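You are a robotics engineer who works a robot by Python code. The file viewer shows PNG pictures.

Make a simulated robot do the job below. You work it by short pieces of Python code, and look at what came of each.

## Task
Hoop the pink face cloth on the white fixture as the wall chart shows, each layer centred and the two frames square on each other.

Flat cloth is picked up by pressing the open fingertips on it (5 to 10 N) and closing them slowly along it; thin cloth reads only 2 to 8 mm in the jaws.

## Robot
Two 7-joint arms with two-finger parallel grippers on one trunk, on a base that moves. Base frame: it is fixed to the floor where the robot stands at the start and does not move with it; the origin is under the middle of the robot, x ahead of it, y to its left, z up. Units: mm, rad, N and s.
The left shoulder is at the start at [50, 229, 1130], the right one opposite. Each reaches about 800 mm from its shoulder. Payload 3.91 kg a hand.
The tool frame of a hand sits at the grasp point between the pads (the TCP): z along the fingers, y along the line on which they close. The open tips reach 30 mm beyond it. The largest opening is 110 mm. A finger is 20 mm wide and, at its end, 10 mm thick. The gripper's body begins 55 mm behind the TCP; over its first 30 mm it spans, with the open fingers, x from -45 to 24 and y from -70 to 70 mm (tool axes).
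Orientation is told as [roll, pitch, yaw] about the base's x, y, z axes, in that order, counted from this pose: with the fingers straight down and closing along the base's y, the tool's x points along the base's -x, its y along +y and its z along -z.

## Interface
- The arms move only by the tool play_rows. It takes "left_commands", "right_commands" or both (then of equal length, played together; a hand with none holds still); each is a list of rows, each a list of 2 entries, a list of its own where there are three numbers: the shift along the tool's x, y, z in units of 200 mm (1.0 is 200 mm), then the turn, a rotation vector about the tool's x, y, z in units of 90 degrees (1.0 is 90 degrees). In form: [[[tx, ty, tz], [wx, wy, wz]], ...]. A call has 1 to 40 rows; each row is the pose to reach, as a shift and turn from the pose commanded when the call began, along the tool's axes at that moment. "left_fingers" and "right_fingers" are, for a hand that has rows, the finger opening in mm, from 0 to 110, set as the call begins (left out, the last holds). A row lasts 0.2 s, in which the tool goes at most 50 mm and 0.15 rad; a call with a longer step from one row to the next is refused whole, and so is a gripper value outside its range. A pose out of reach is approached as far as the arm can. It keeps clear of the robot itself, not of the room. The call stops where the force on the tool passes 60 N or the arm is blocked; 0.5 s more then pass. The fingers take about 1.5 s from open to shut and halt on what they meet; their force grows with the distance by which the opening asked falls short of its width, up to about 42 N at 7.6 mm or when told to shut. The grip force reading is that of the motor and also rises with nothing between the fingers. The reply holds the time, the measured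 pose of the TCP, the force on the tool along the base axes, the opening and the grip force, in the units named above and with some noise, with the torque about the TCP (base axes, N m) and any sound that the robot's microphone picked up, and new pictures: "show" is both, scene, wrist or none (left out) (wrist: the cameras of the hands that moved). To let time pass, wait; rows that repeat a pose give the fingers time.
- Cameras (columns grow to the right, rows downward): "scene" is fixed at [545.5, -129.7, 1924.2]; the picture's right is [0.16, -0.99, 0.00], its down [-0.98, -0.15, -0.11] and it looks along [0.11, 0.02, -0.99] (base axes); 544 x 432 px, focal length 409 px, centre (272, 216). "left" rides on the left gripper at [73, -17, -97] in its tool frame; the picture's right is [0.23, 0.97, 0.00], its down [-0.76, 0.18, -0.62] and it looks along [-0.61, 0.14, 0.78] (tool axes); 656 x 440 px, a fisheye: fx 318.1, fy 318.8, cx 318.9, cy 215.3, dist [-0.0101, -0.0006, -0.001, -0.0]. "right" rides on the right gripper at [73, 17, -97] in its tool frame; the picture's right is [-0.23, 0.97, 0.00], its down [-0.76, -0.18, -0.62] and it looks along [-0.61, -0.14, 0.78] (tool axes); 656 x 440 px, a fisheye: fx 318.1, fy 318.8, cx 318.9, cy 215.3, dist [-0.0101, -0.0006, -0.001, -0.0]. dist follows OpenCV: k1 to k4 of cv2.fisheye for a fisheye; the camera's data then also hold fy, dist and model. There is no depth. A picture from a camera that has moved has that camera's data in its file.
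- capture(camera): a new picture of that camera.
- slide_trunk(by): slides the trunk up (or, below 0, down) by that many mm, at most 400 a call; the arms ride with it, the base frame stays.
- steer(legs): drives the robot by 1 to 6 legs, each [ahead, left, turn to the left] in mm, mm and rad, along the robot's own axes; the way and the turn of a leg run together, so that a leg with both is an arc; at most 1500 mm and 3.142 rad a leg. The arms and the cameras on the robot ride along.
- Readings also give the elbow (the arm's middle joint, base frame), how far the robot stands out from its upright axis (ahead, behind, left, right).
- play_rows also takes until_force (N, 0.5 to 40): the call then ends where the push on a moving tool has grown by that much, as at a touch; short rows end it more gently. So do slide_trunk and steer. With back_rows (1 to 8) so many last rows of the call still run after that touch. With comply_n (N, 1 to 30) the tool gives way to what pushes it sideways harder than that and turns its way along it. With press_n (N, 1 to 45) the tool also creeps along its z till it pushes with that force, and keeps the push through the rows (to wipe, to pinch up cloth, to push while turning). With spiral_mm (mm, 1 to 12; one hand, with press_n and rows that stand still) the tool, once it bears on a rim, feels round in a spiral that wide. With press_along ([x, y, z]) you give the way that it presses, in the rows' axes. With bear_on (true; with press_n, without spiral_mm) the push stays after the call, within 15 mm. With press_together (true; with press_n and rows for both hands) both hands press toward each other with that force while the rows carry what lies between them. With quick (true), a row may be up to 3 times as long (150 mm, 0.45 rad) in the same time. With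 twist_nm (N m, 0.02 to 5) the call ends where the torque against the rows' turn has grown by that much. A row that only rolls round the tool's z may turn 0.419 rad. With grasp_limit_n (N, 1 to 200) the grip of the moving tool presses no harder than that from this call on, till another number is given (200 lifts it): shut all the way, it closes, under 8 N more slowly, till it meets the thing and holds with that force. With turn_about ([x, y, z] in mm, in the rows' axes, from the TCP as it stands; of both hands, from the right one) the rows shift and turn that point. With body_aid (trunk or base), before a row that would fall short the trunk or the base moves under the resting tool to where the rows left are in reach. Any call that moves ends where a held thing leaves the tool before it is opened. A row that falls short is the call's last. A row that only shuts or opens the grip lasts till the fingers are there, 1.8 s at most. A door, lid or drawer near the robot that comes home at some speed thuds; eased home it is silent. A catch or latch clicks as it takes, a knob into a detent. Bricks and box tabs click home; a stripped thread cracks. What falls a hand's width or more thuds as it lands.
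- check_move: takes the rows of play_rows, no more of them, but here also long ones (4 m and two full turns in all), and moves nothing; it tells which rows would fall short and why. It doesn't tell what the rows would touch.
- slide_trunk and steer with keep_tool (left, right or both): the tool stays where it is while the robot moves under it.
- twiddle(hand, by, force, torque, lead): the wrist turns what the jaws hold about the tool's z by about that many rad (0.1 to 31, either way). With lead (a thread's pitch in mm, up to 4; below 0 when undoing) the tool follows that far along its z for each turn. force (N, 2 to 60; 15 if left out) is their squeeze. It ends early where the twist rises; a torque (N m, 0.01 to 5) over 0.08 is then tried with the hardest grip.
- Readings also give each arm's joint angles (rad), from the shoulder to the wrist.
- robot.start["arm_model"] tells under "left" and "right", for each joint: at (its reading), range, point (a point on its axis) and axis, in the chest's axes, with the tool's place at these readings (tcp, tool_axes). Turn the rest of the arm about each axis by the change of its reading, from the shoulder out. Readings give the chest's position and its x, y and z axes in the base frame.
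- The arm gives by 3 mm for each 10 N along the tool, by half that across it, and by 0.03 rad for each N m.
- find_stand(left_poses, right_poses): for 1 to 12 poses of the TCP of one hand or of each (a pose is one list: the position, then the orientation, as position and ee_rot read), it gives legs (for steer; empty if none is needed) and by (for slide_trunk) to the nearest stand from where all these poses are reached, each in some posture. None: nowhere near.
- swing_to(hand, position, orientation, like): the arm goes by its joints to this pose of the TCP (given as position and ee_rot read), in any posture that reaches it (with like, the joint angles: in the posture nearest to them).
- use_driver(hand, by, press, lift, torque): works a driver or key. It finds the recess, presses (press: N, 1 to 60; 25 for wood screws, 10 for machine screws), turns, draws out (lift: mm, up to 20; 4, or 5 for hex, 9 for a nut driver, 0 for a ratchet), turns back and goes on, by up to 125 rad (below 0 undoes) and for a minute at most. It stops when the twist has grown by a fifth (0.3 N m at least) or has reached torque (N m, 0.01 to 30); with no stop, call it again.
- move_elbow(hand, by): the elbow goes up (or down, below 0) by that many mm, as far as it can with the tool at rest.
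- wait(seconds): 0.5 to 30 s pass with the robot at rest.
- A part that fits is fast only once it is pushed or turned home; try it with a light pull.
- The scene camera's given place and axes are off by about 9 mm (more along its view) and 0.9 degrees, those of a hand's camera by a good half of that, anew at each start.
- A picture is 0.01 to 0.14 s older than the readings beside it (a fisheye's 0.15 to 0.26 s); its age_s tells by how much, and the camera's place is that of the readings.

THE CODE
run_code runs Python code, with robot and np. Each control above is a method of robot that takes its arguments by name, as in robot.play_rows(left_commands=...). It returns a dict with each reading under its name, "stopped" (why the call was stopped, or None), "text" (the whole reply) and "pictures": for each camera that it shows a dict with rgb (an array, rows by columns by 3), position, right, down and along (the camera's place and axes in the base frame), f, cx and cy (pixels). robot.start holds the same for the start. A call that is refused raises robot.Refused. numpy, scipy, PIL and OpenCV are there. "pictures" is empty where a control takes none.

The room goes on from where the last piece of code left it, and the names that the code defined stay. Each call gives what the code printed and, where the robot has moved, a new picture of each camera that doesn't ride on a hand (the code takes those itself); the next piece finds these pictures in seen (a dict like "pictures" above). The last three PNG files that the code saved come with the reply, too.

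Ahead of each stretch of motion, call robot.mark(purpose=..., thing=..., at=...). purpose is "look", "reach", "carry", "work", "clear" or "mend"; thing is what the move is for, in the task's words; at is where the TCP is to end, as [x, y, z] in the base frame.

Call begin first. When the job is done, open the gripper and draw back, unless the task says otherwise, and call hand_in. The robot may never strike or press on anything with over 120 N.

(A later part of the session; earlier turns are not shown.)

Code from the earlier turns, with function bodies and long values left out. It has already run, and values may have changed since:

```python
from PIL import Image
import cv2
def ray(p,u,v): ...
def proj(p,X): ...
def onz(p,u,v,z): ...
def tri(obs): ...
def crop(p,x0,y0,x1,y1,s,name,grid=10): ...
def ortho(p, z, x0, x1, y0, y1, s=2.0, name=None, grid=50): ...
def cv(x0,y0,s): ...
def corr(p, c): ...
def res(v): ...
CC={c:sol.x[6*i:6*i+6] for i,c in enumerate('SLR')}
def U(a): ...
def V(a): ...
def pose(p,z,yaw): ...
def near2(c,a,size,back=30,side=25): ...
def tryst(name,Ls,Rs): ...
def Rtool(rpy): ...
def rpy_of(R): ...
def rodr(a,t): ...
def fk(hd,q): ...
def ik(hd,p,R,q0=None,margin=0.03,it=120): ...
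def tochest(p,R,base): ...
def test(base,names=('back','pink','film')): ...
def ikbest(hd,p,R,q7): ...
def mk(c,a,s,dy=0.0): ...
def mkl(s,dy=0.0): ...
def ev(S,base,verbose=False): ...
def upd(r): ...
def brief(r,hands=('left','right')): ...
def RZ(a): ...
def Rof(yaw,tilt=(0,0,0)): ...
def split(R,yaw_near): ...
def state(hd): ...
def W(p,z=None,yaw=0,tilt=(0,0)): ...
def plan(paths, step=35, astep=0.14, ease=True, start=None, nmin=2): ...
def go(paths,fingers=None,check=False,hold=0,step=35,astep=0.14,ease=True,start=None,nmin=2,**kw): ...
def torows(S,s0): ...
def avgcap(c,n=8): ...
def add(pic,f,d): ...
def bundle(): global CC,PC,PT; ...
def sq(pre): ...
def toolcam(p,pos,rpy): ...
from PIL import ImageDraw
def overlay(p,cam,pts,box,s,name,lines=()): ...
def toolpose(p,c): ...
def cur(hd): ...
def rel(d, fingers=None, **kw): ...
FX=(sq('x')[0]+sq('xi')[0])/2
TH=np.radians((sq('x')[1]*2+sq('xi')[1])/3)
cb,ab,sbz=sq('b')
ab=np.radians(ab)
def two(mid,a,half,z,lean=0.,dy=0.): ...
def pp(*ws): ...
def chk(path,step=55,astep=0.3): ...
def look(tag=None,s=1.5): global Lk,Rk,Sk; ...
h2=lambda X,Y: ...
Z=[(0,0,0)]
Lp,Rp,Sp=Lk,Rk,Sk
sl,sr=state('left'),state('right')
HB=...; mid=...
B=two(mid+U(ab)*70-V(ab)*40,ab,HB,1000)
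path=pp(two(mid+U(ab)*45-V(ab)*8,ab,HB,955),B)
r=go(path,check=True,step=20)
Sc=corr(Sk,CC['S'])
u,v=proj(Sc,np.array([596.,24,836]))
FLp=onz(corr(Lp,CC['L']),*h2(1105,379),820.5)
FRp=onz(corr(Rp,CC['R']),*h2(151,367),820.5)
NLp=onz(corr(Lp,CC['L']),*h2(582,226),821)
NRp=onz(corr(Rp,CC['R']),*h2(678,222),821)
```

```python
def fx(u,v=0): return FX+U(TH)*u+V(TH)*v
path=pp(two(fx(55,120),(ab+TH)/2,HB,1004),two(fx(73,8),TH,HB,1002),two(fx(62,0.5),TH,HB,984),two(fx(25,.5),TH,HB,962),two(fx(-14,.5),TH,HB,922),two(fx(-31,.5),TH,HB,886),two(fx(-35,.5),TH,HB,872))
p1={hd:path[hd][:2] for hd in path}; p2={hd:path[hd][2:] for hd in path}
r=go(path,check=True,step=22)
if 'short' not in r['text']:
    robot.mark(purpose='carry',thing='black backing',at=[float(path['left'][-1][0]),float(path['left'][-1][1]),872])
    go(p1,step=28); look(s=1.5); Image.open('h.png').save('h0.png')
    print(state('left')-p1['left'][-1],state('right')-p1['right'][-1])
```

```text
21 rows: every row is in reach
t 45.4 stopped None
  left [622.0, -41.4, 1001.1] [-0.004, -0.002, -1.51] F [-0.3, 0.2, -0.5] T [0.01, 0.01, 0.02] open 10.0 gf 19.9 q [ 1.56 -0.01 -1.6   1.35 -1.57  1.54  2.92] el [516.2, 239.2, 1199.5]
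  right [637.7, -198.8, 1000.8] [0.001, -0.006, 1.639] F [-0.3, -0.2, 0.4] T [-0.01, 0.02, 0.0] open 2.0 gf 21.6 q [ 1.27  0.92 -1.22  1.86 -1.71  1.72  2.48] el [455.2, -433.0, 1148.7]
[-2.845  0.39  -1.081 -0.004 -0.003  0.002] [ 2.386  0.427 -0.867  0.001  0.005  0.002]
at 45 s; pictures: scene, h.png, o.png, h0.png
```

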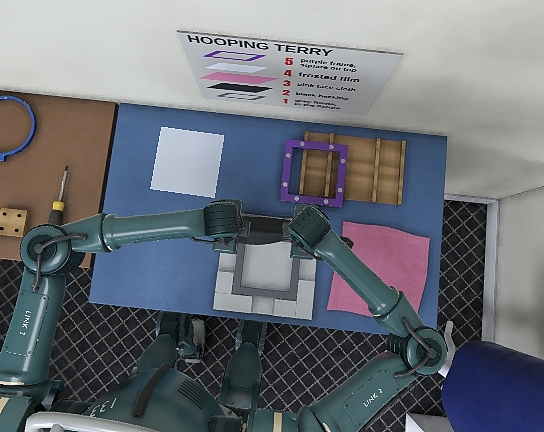

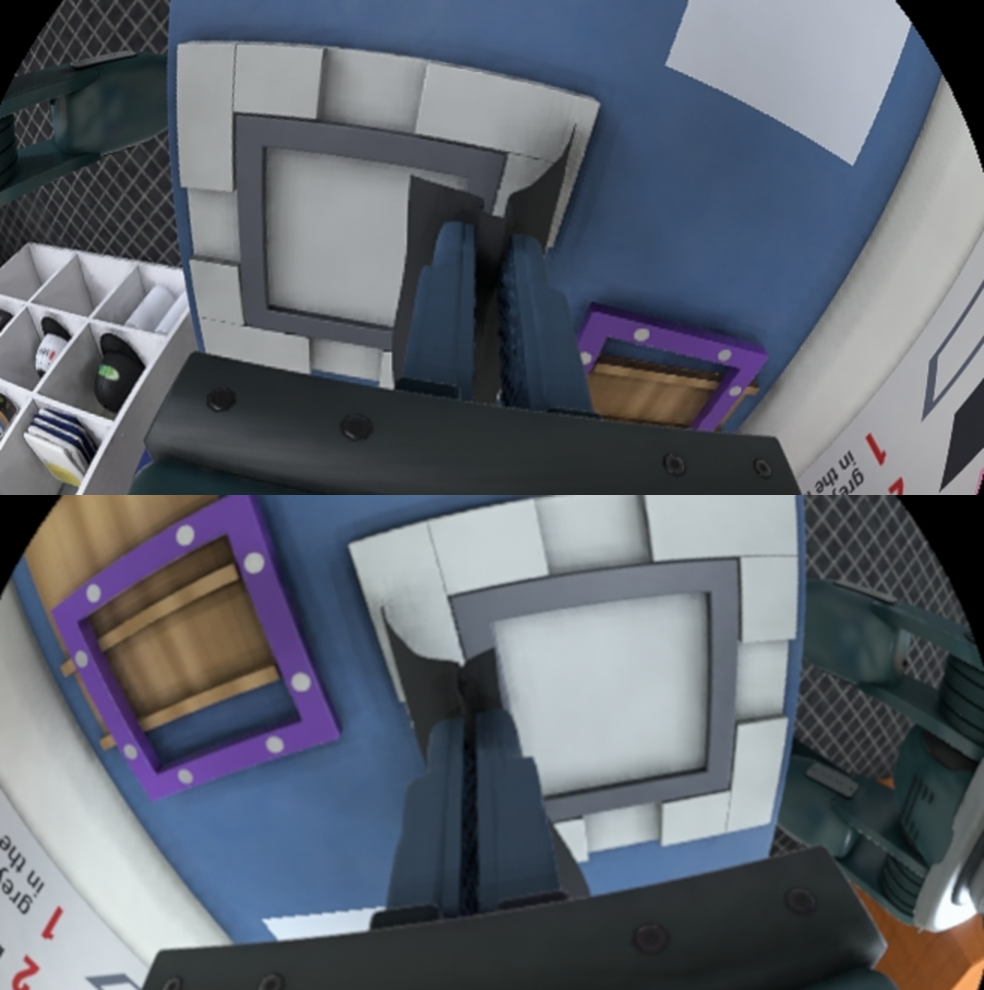

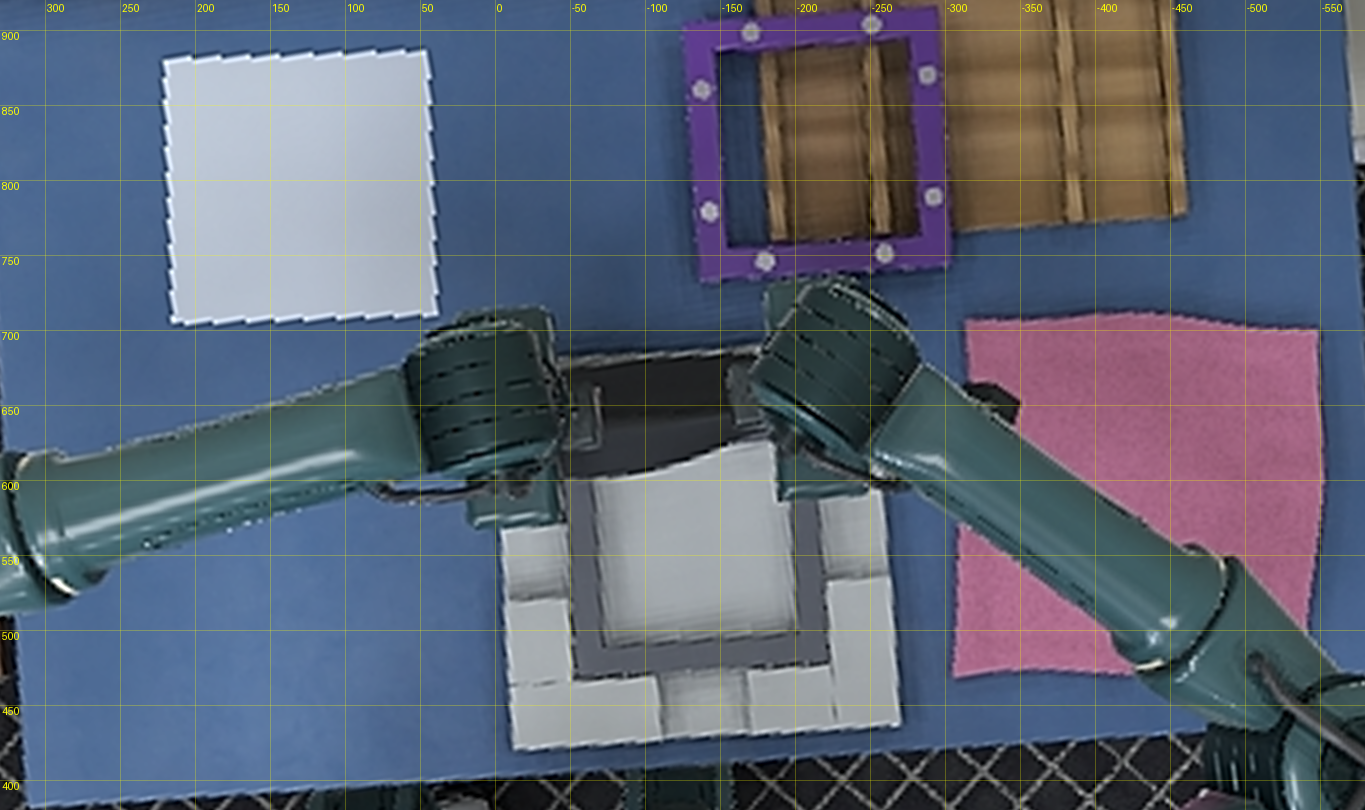

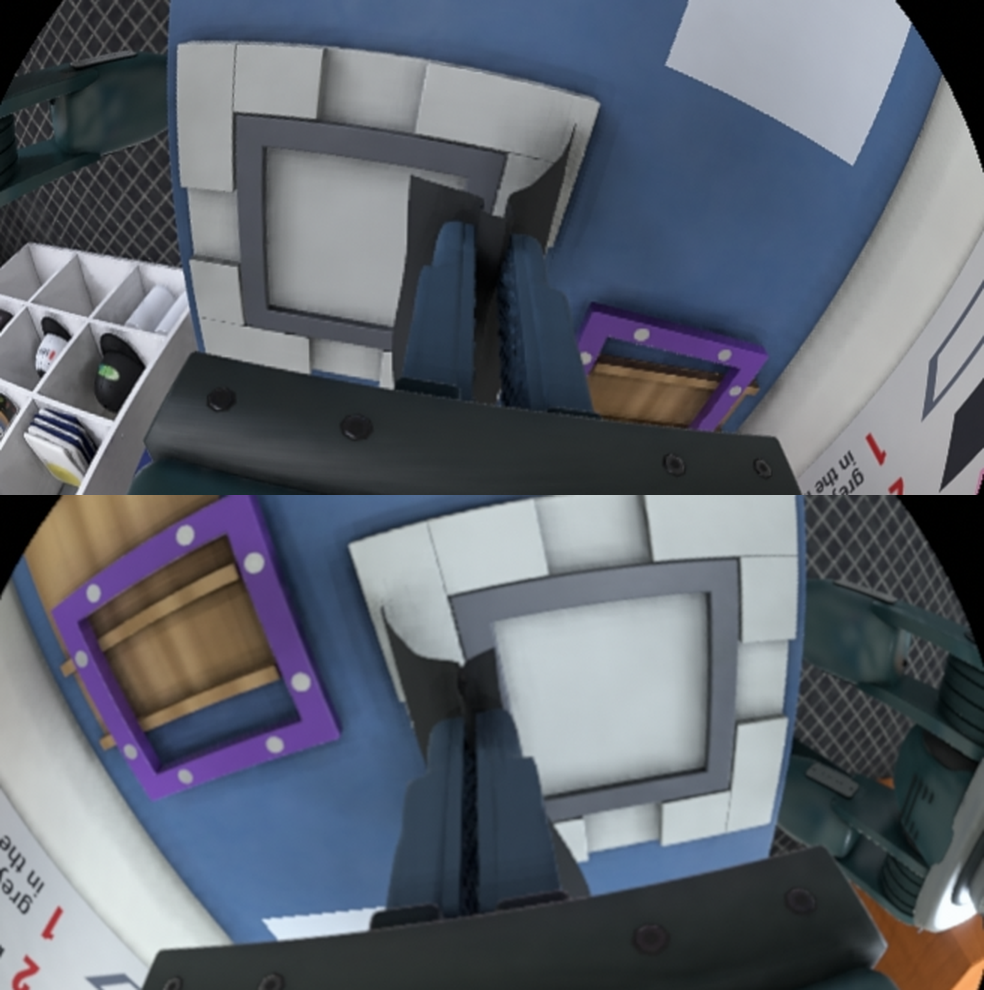

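```python
go(p2,step=16); look(s=2)
print(state('left')-p2['left'][-1],state('right')-p2['right'][-1])
def fview(p,z=836,name='f.png',half=150,s=3.5,lines=(),cam=None):
    # plan view in the fixture's axes: up = ahead
    cam=cam or corr(p,CC['S']); n=int(2*half*s); t=half-(np.arange(n)+.5)/s
    uu,vv=np.meshgrid(t,t,indexing='ij'); X=FX[:2]+uu[...,None]*U(TH)[:2]+vv[...,None]*V(TH)[:2]
    uv=proj(cam,np.dstack([X,np.full_like(uu,z)])).astype(np.float32)
    I=Image.fromarray(cv2.remap(p['rgb'],uv[...,0],uv[...,1],cv2.INTER_CUBIC)); d=ImageDraw.Draw(I,'RGBA')
    for k in range(-140,141,20):
        c=(half-k)*s; d.line([(c,0),(c,10)],fill=(255,255,0)); d.text((c-8,11),str(k),fill=(255,255,0)); d.line([(0,c),(10,c)],fill=(255,255,0)); d.text((12,c-5),str(k),fill=(255,255,0))
    for a in lines: d.rectangle([(half-a)*s,(half-a)*s,(half+a)*s,(half+a)*s],outline=(0,255,0,160))
    if name: I.save(name)
    return I
fview(Sk,lines=(104,))
```

```text
t 48.5 stopped None
  left [518.4, -57.1, 873.1] [0.001, 0.002, -1.504] F [0.7, 0.0, -0.3] T [0.0, -0.01, -0.02] open 10.0 gf 19.6 q [ 0.86 -0.04 -1.31  1.61 -2.3   1.82  3.02] el [448.9, 230.0, 1006.8]
  right [526.1, -213.0, 871.7] [-0.003, 0.005, 1.64] F [0.0, -0.5, 0.9] T [0.01, -0.01, 0.03] open 2.0 gf 21.5 q [ 0.95  1.12 -1.39  2.18 -2.01  1.42  2.65] el [387.5, -474.1, 1116.6]
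[ 0.432 -0.188  0.429 -0.001  0.003 -0.001] [-1.534  0.347 -0.174  0.002 -0.005 -0.004]
at 49 s; pictures: scene, h.png, o.png, f.png
```

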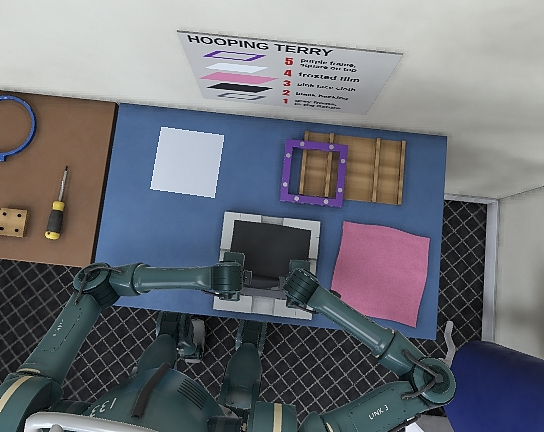

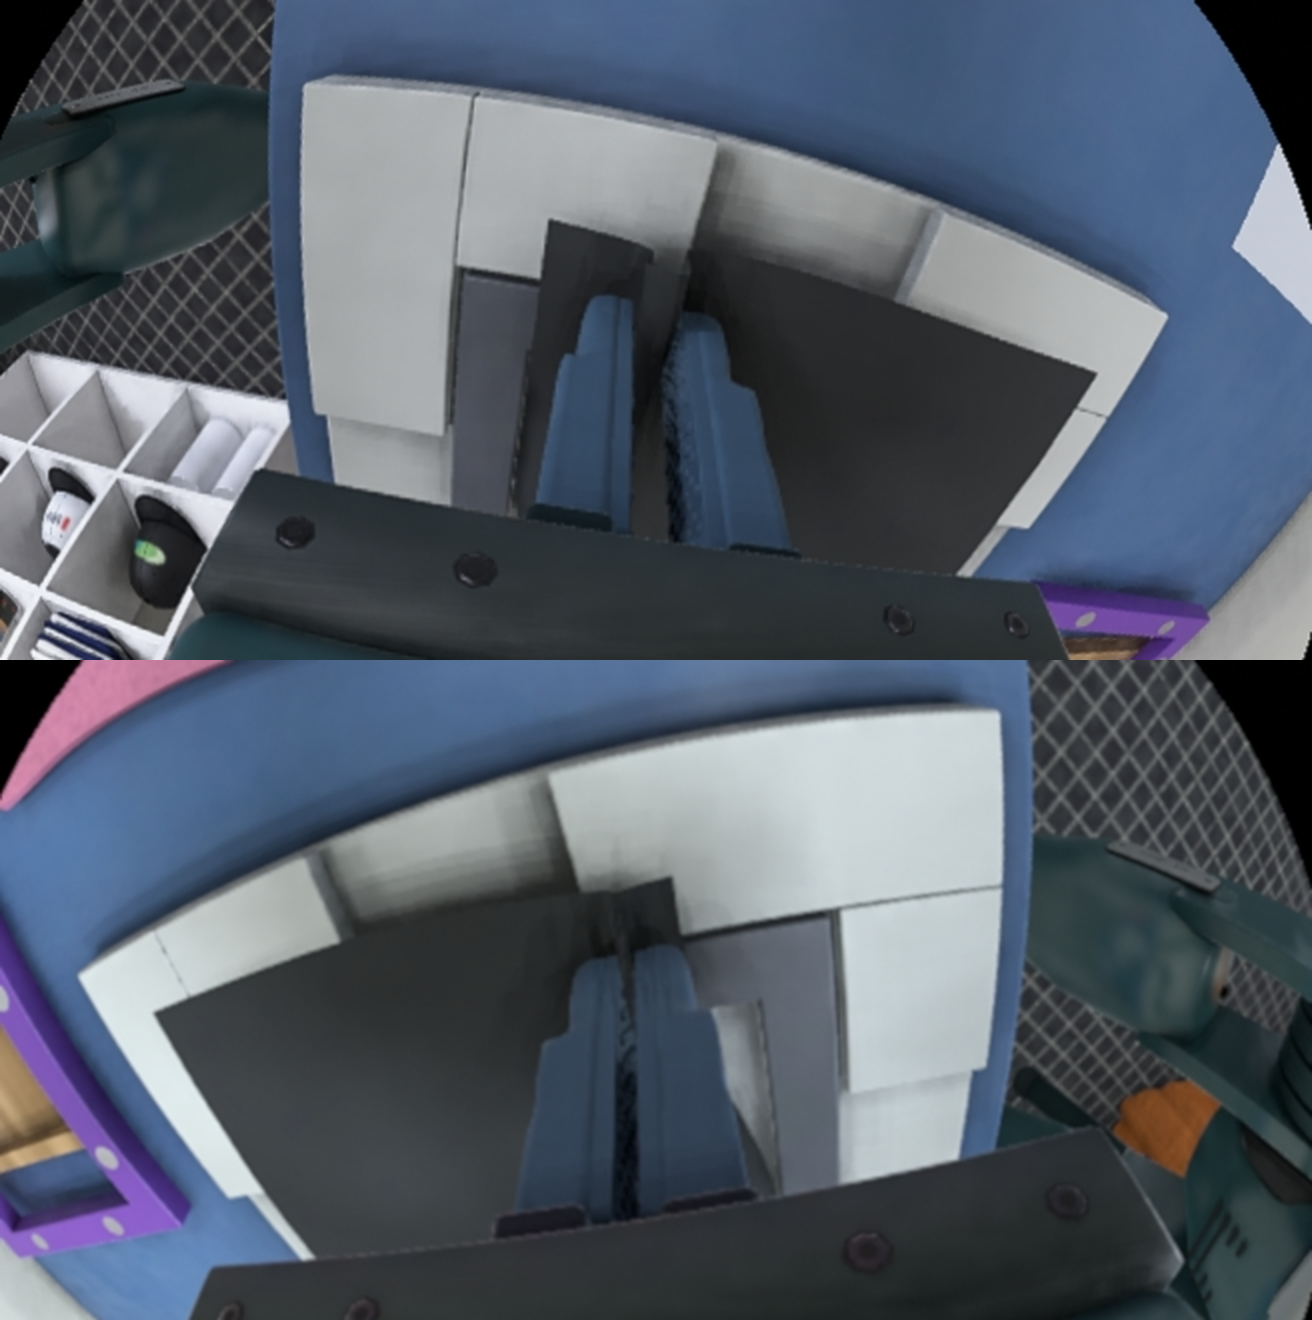

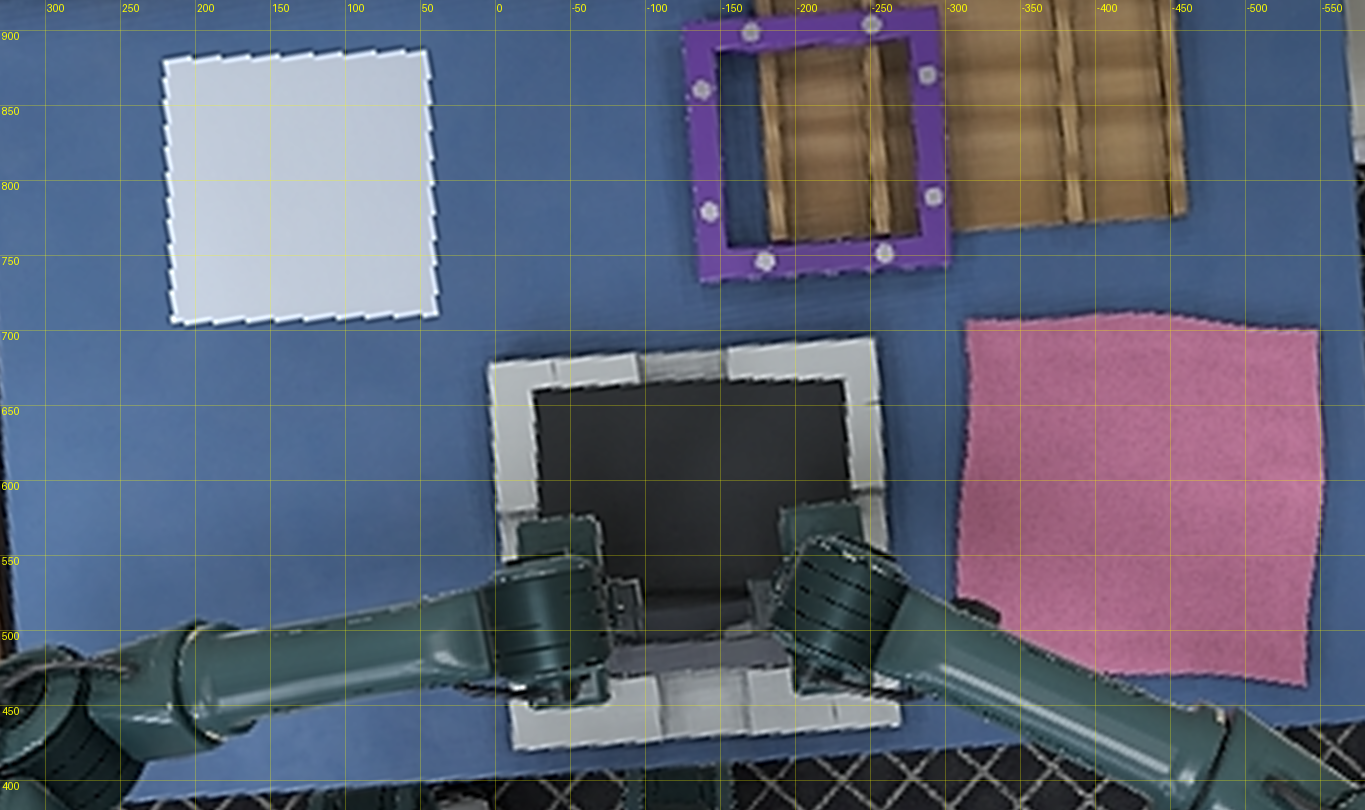

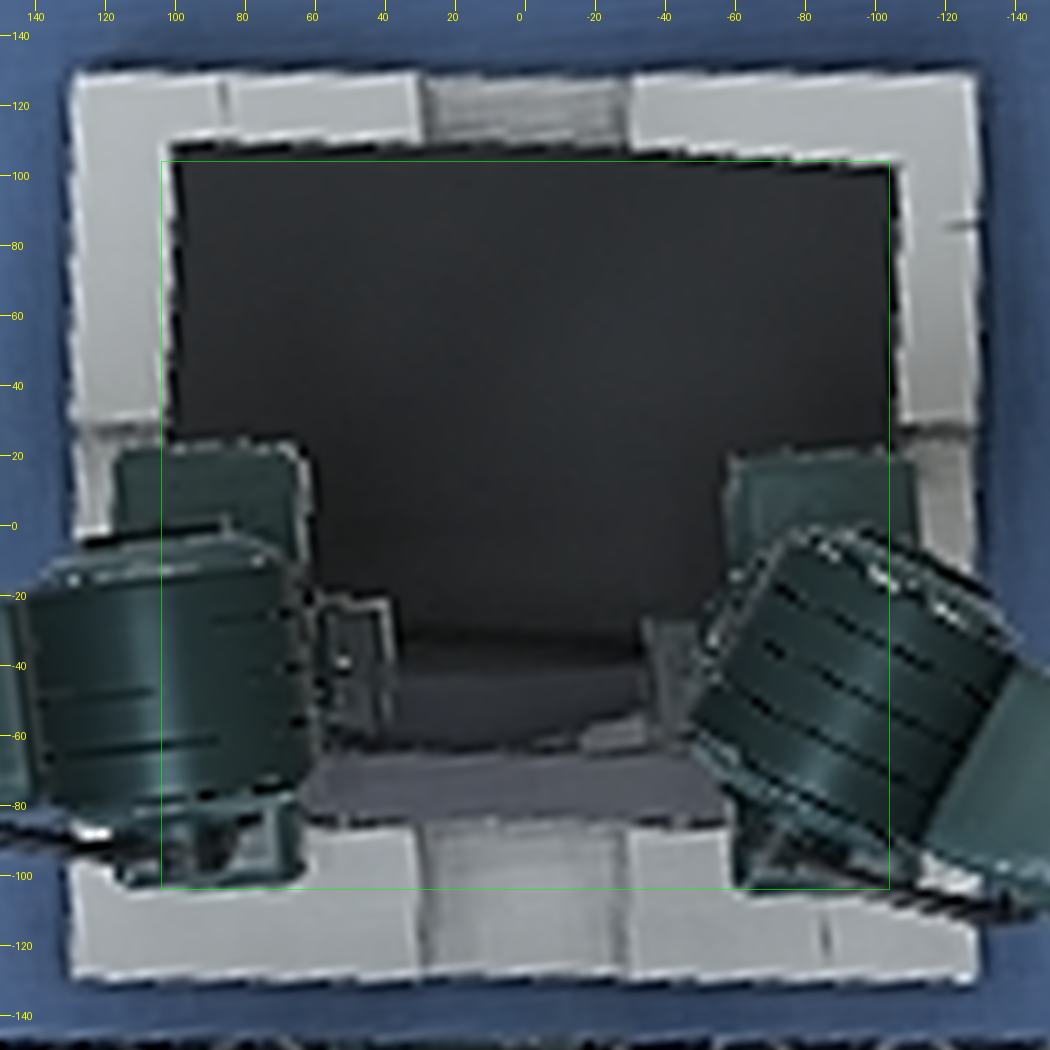

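```python
def uvz(hd):
    s=state(hd); d=RZ(-TH)@(s[:3]-FX); return np.array([d[0],d[1],s[2]])
print(uvz('left'),uvz('right'))
Lw=lambda u,v,z:W(fx(u,v),z,TH+1.5*np.pi); Rw=lambda u,v,z:W(fx(u,v),z,TH-1.5*np.pi)
vl,vr=uvz('left')[1]+2,uvz('right')[1]+2
path={'left':[Lw(-52,vl,872),Lw(-53,vl,869)],'right':[Rw(-52,vr,872),Rw(-53,vr,869)]}
r=go(path,check=True,step=8)
chk({'left':path['left']+[Lw(-65,vl,866)],'right':path['right']+[Rw(-65,vr,866)]},step=6)
```

```text
[-34.582  78.781 872.429] [-36.508 -77.55  871.826]
4 rows: every row is in reach
7 every row is in reach
at 49 s; pictures: scene
```

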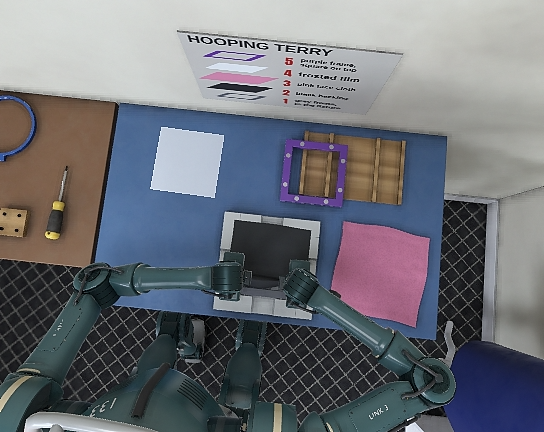

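```python
robot.mark(purpose='carry',thing='black backing',at=[float(path['left'][-1][0]),float(path['left'][-1][1]),866])
go(path,step=8)
zl,zr=uvz('left'),uvz('right'); print(zl,zr)
dz=zl[2]-zr[2]
r=rel({'left':[(0,0,-1.0*i-dz/2) for i in range(1,8)],'right':[(0,0,-1.0*i+dz/2) for i in range(1,8)]},until_force=3)
print(uvz('left'),uvz('right')); look(s=2); fview(Sk,lines=(104,))
```

```text
t 49.7 stopped None
  left [502.8, -54.7, 870.3] [0.001, 0.002, -1.504] F [-0.1, 0.1, -0.3] T [-0.03, 0.02, 0.0] open 10.0 gf 19.8 q [ 0.78 -0.04 -1.28  1.66 -2.38  1.87  3.01] el [432.2, 226.5, 986.4]
  right [510.4, -212.8, 869.3] [-0.003, -0.003, 1.639] F [-0.6, 0.4, -0.1] T [0.02, -0.01, 0.04] open 2.0 gf 21.5 q [ 0.93  1.14 -1.4   2.23 -2.04  1.4   2.68] el [381.6, -476.5, 1118.4]
[-50.776  81.665 870.146] [-52.437 -76.335 869.817]
t 51.3 stopped stopped in row 5 (left hand): the force on the tool changed by as much as was asked; the commanded pose now lies on the row's line, as far along as the tool got
  left [500.7, -54.8, 866.6] [0.001, 0.002, -1.504] F [-0.1, 0.0, 1.1] T [-0.03, -0.02, 0.0] open 10.0 gf 20.0 q [ 0.78 -0.04 -1.28  1.66 -2.38  1.86  3.01] el [432.4, 227.3, 984.5]
  right [509.8, -212.5, 866.7] [-0.003, -0.003, 1.639] F [0.4, 0.5, 1.0] T [0.02, -0.02, -0.04] open 2.0 gf 21.0 q [ 0.92  1.14 -1.4   2.23 -2.04  1.4   2.68] el [377.4, -476.2, 1114.7]
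[-51.555  81.869 866.172] [-53.107 -76.386 867.048]
at 51 s; pictures: scene, h.png, o.png, f.png
```

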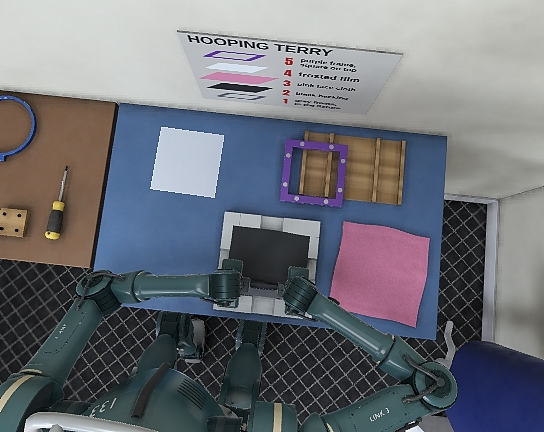

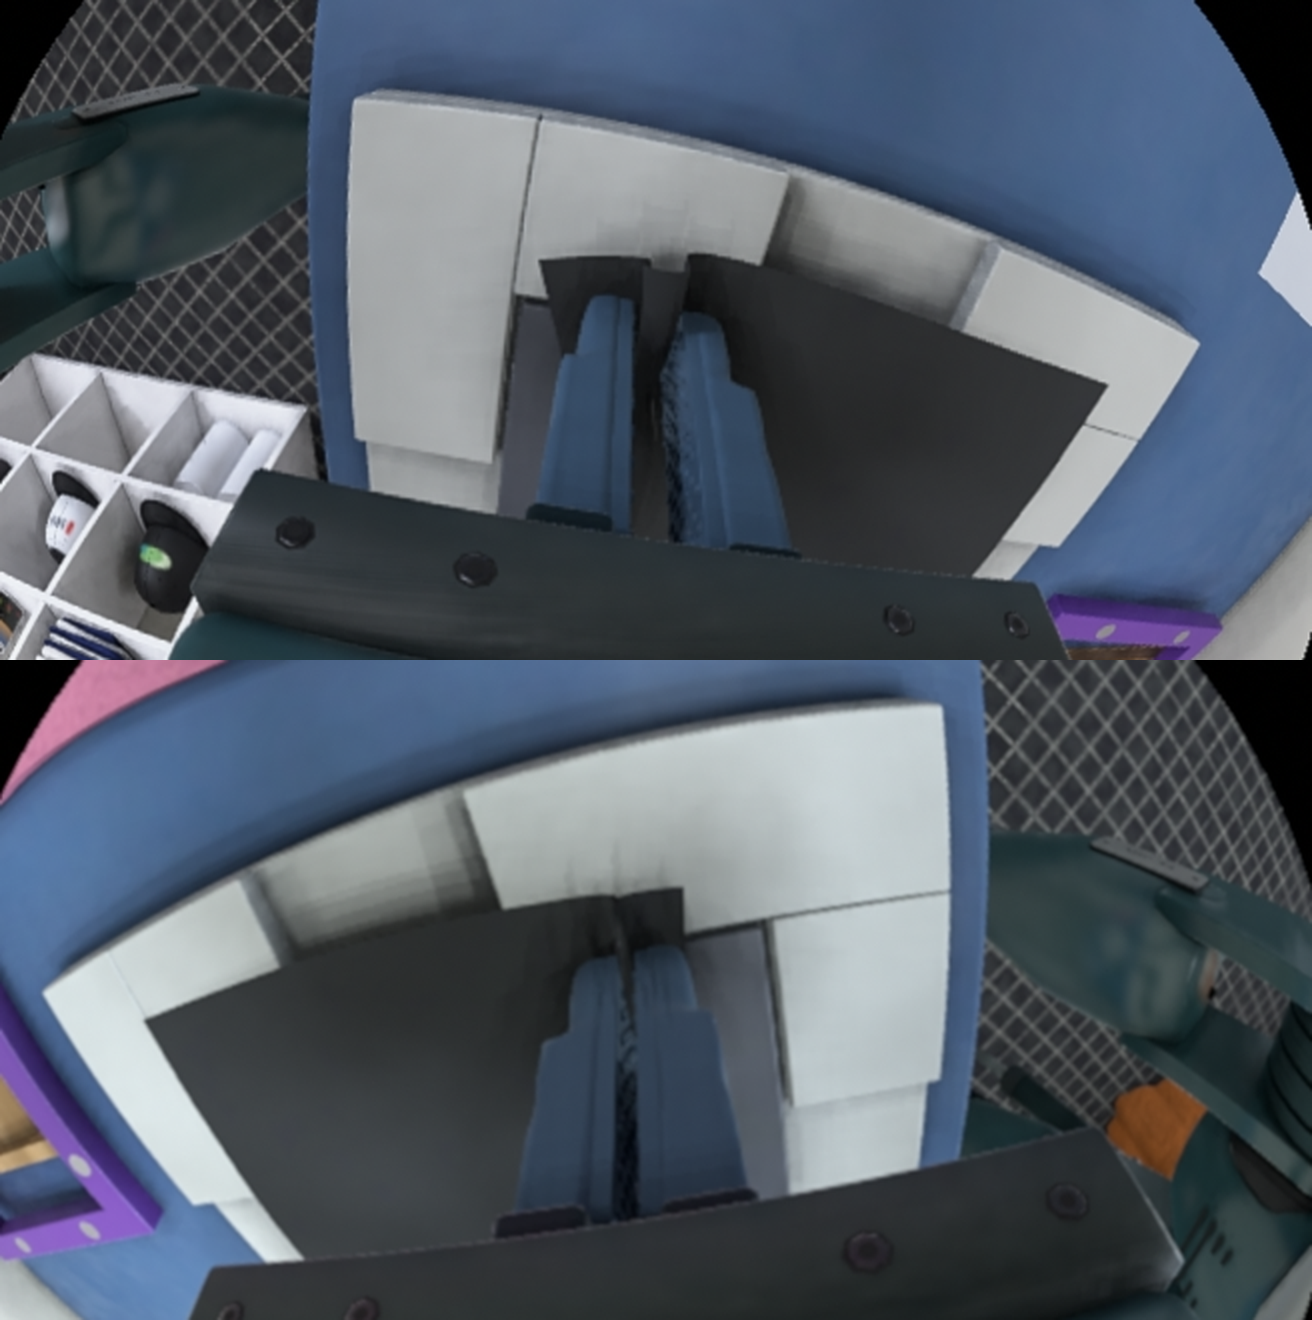

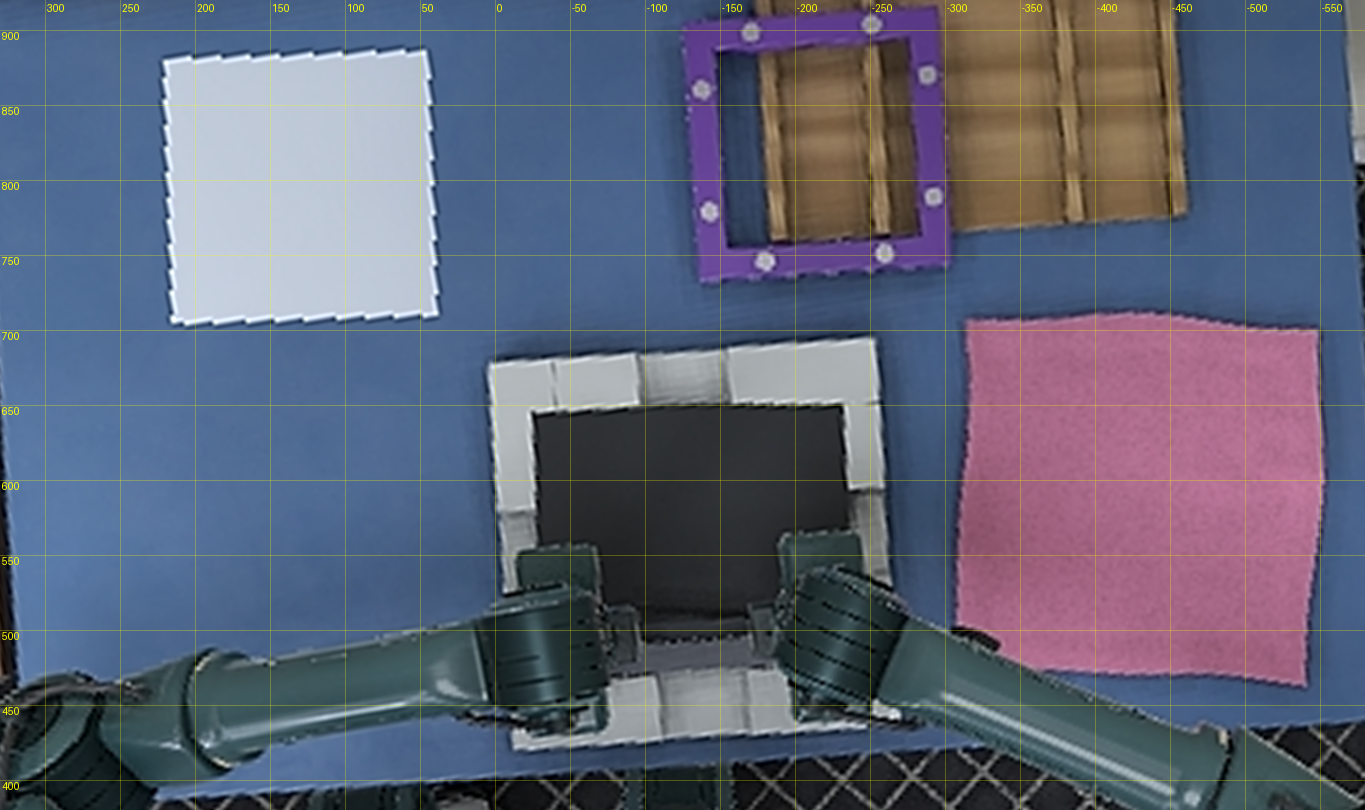

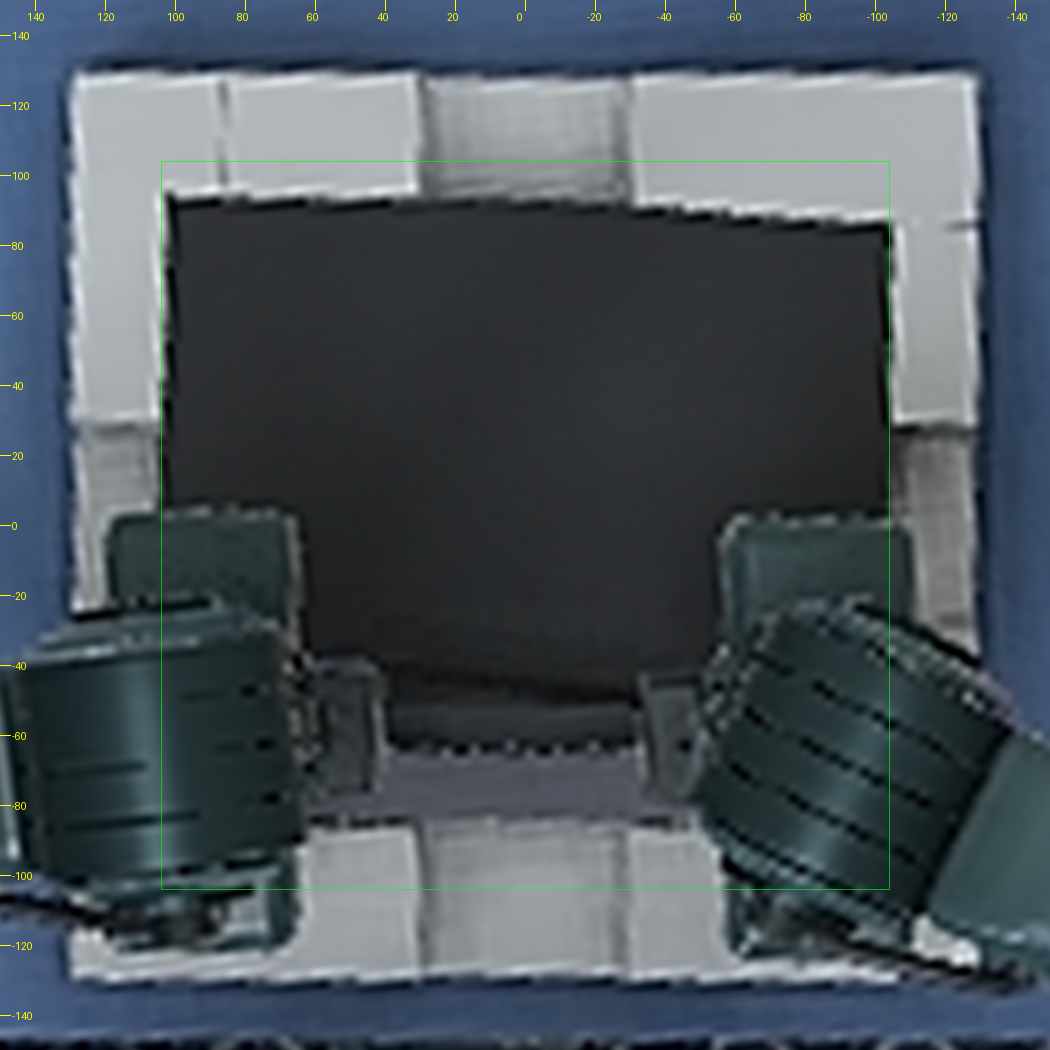

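```python
vl,vr=81.2,-76.6
path={'left':[Lw(-53,vl,888)],'right':[Rw(-53,vr,888)]}
robot.mark(purpose='mend',thing='black backing',at=[float(path['left'][-1][0]),float(path['left'][-1][1]),888])
go(path,step=10); print(uvz('left'),uvz('right')); look(s=2); fview(Sk,lines=(104,))
```

```text
t 52.5 stopped None
  left [501.5, -55.5, 890.5] [0.002, -0.004, -1.507] F [-0.1, -0.1, -0.6] T [0.0, -0.02, 0.0] open 10.0 gf 20.0 q [ 0.77 -0.06 -1.23  1.7  -2.39  1.94  3.01] el [431.1, 222.4, 984.0]
  right [510.1, -214.0, 887.6] [0.006, -0.002, 1.639] F [0.5, -0.6, -0.1] T [0.0, -0.02, 0.02] open 2.0 gf 21.5 q [ 0.96  1.16 -1.37  2.26 -1.98  1.44  2.68] el [379.4, -481.5, 1122.5]
[-51.293  80.711 890.083] [-53.206 -76.607 886.874]
at 52 s; pictures: scene, h.png, o.png, f.png
```

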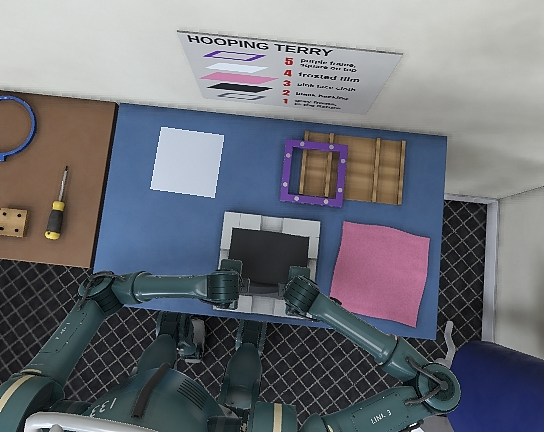

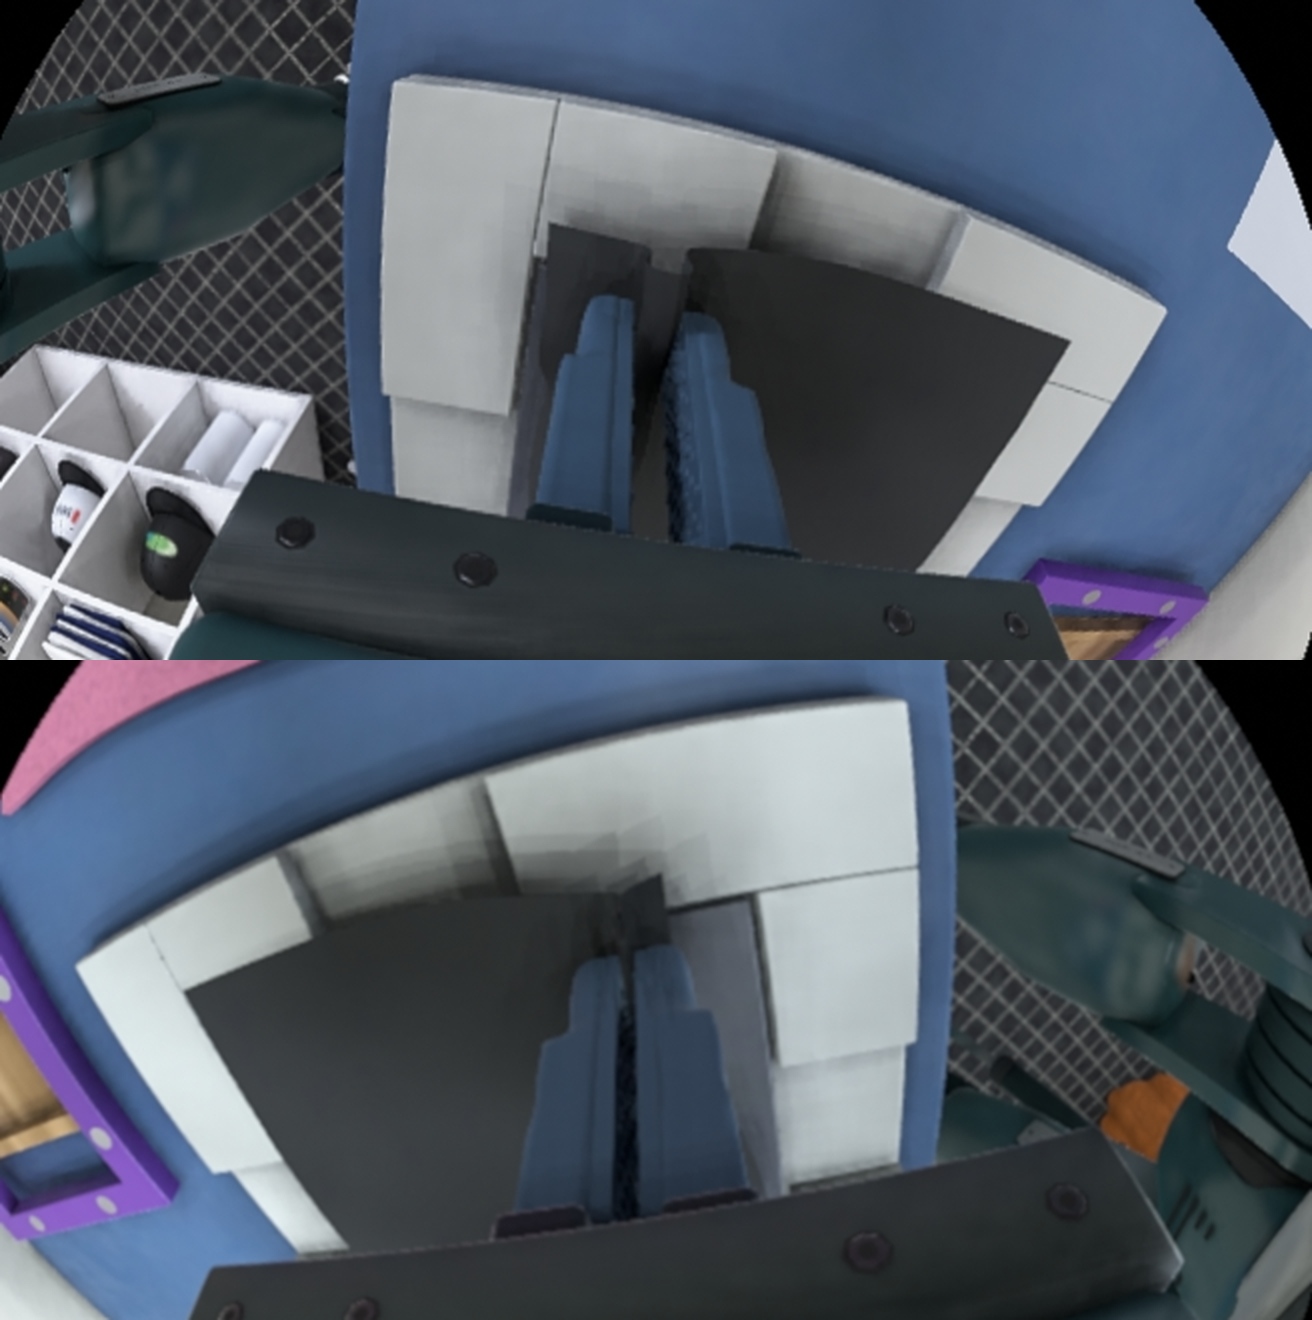

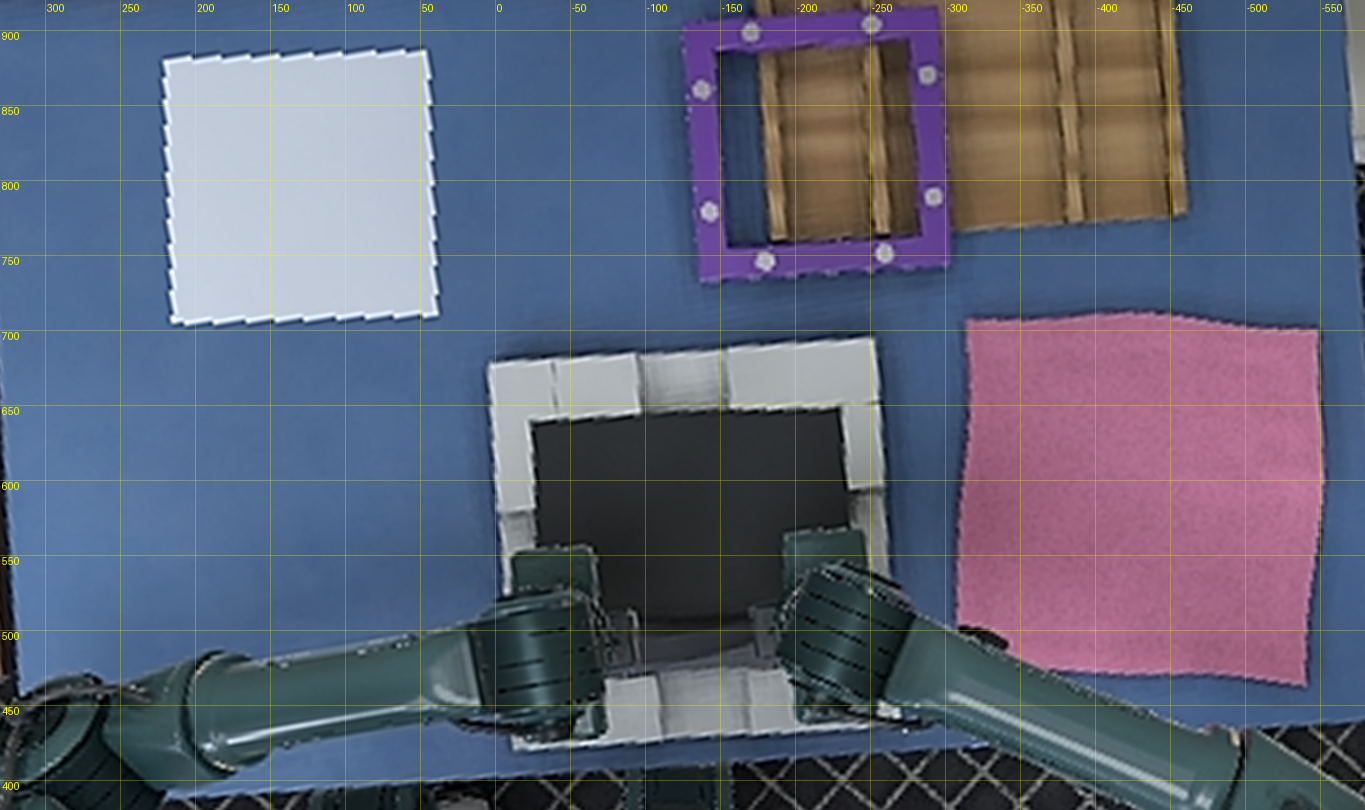

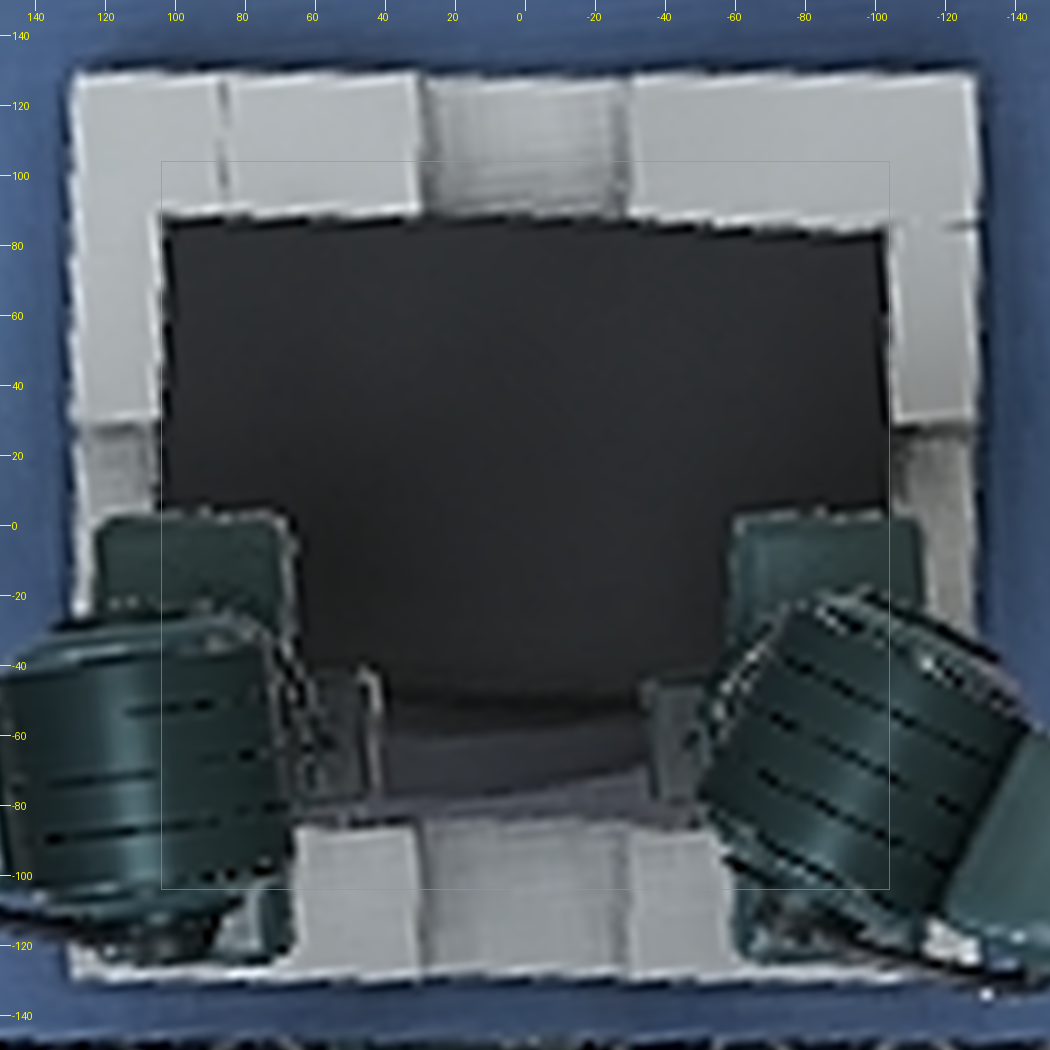

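```python
path={'left':[Lw(-53,vl,868.5)],'right':[Rw(-54,vr,868.5)]}
robot.mark(purpose='carry',thing='black backing',at=[float(path['left'][-1][0]),float(path['left'][-1][1]),867])
go(path,step=6); print(uvz('left'),uvz('right')); look(s=2); fview(Sk,lines=(104,))
```

```text
t 53.7 stopped None
  left [497.9, -55.9, 867.7] [0.002, -0.004, -1.507] F [-0.7, 0.1, -0.7] T [0.01, -0.01, 0.03] open 10.0 gf 19.6 q [ 0.74 -0.04 -1.26  1.67 -2.42  1.88  3.  ] el [426.0, 226.8, 978.2]
  right [511.7, -213.0, 869.4] [-0.005, -0.004, 1.631] F [-0.5, -0.8, 0.8] T [0.04, 0.01, -0.01] open 2.0 gf 21.4 q [ 0.92  1.14 -1.39  2.23 -2.04  1.41  2.69] el [379.4, -482.6, 1118.0]
[-54.962  80.693 867.226] [-51.599 -76.725 869.252]
at 54 s; pictures: scene, h.png, o.png, f.png
```

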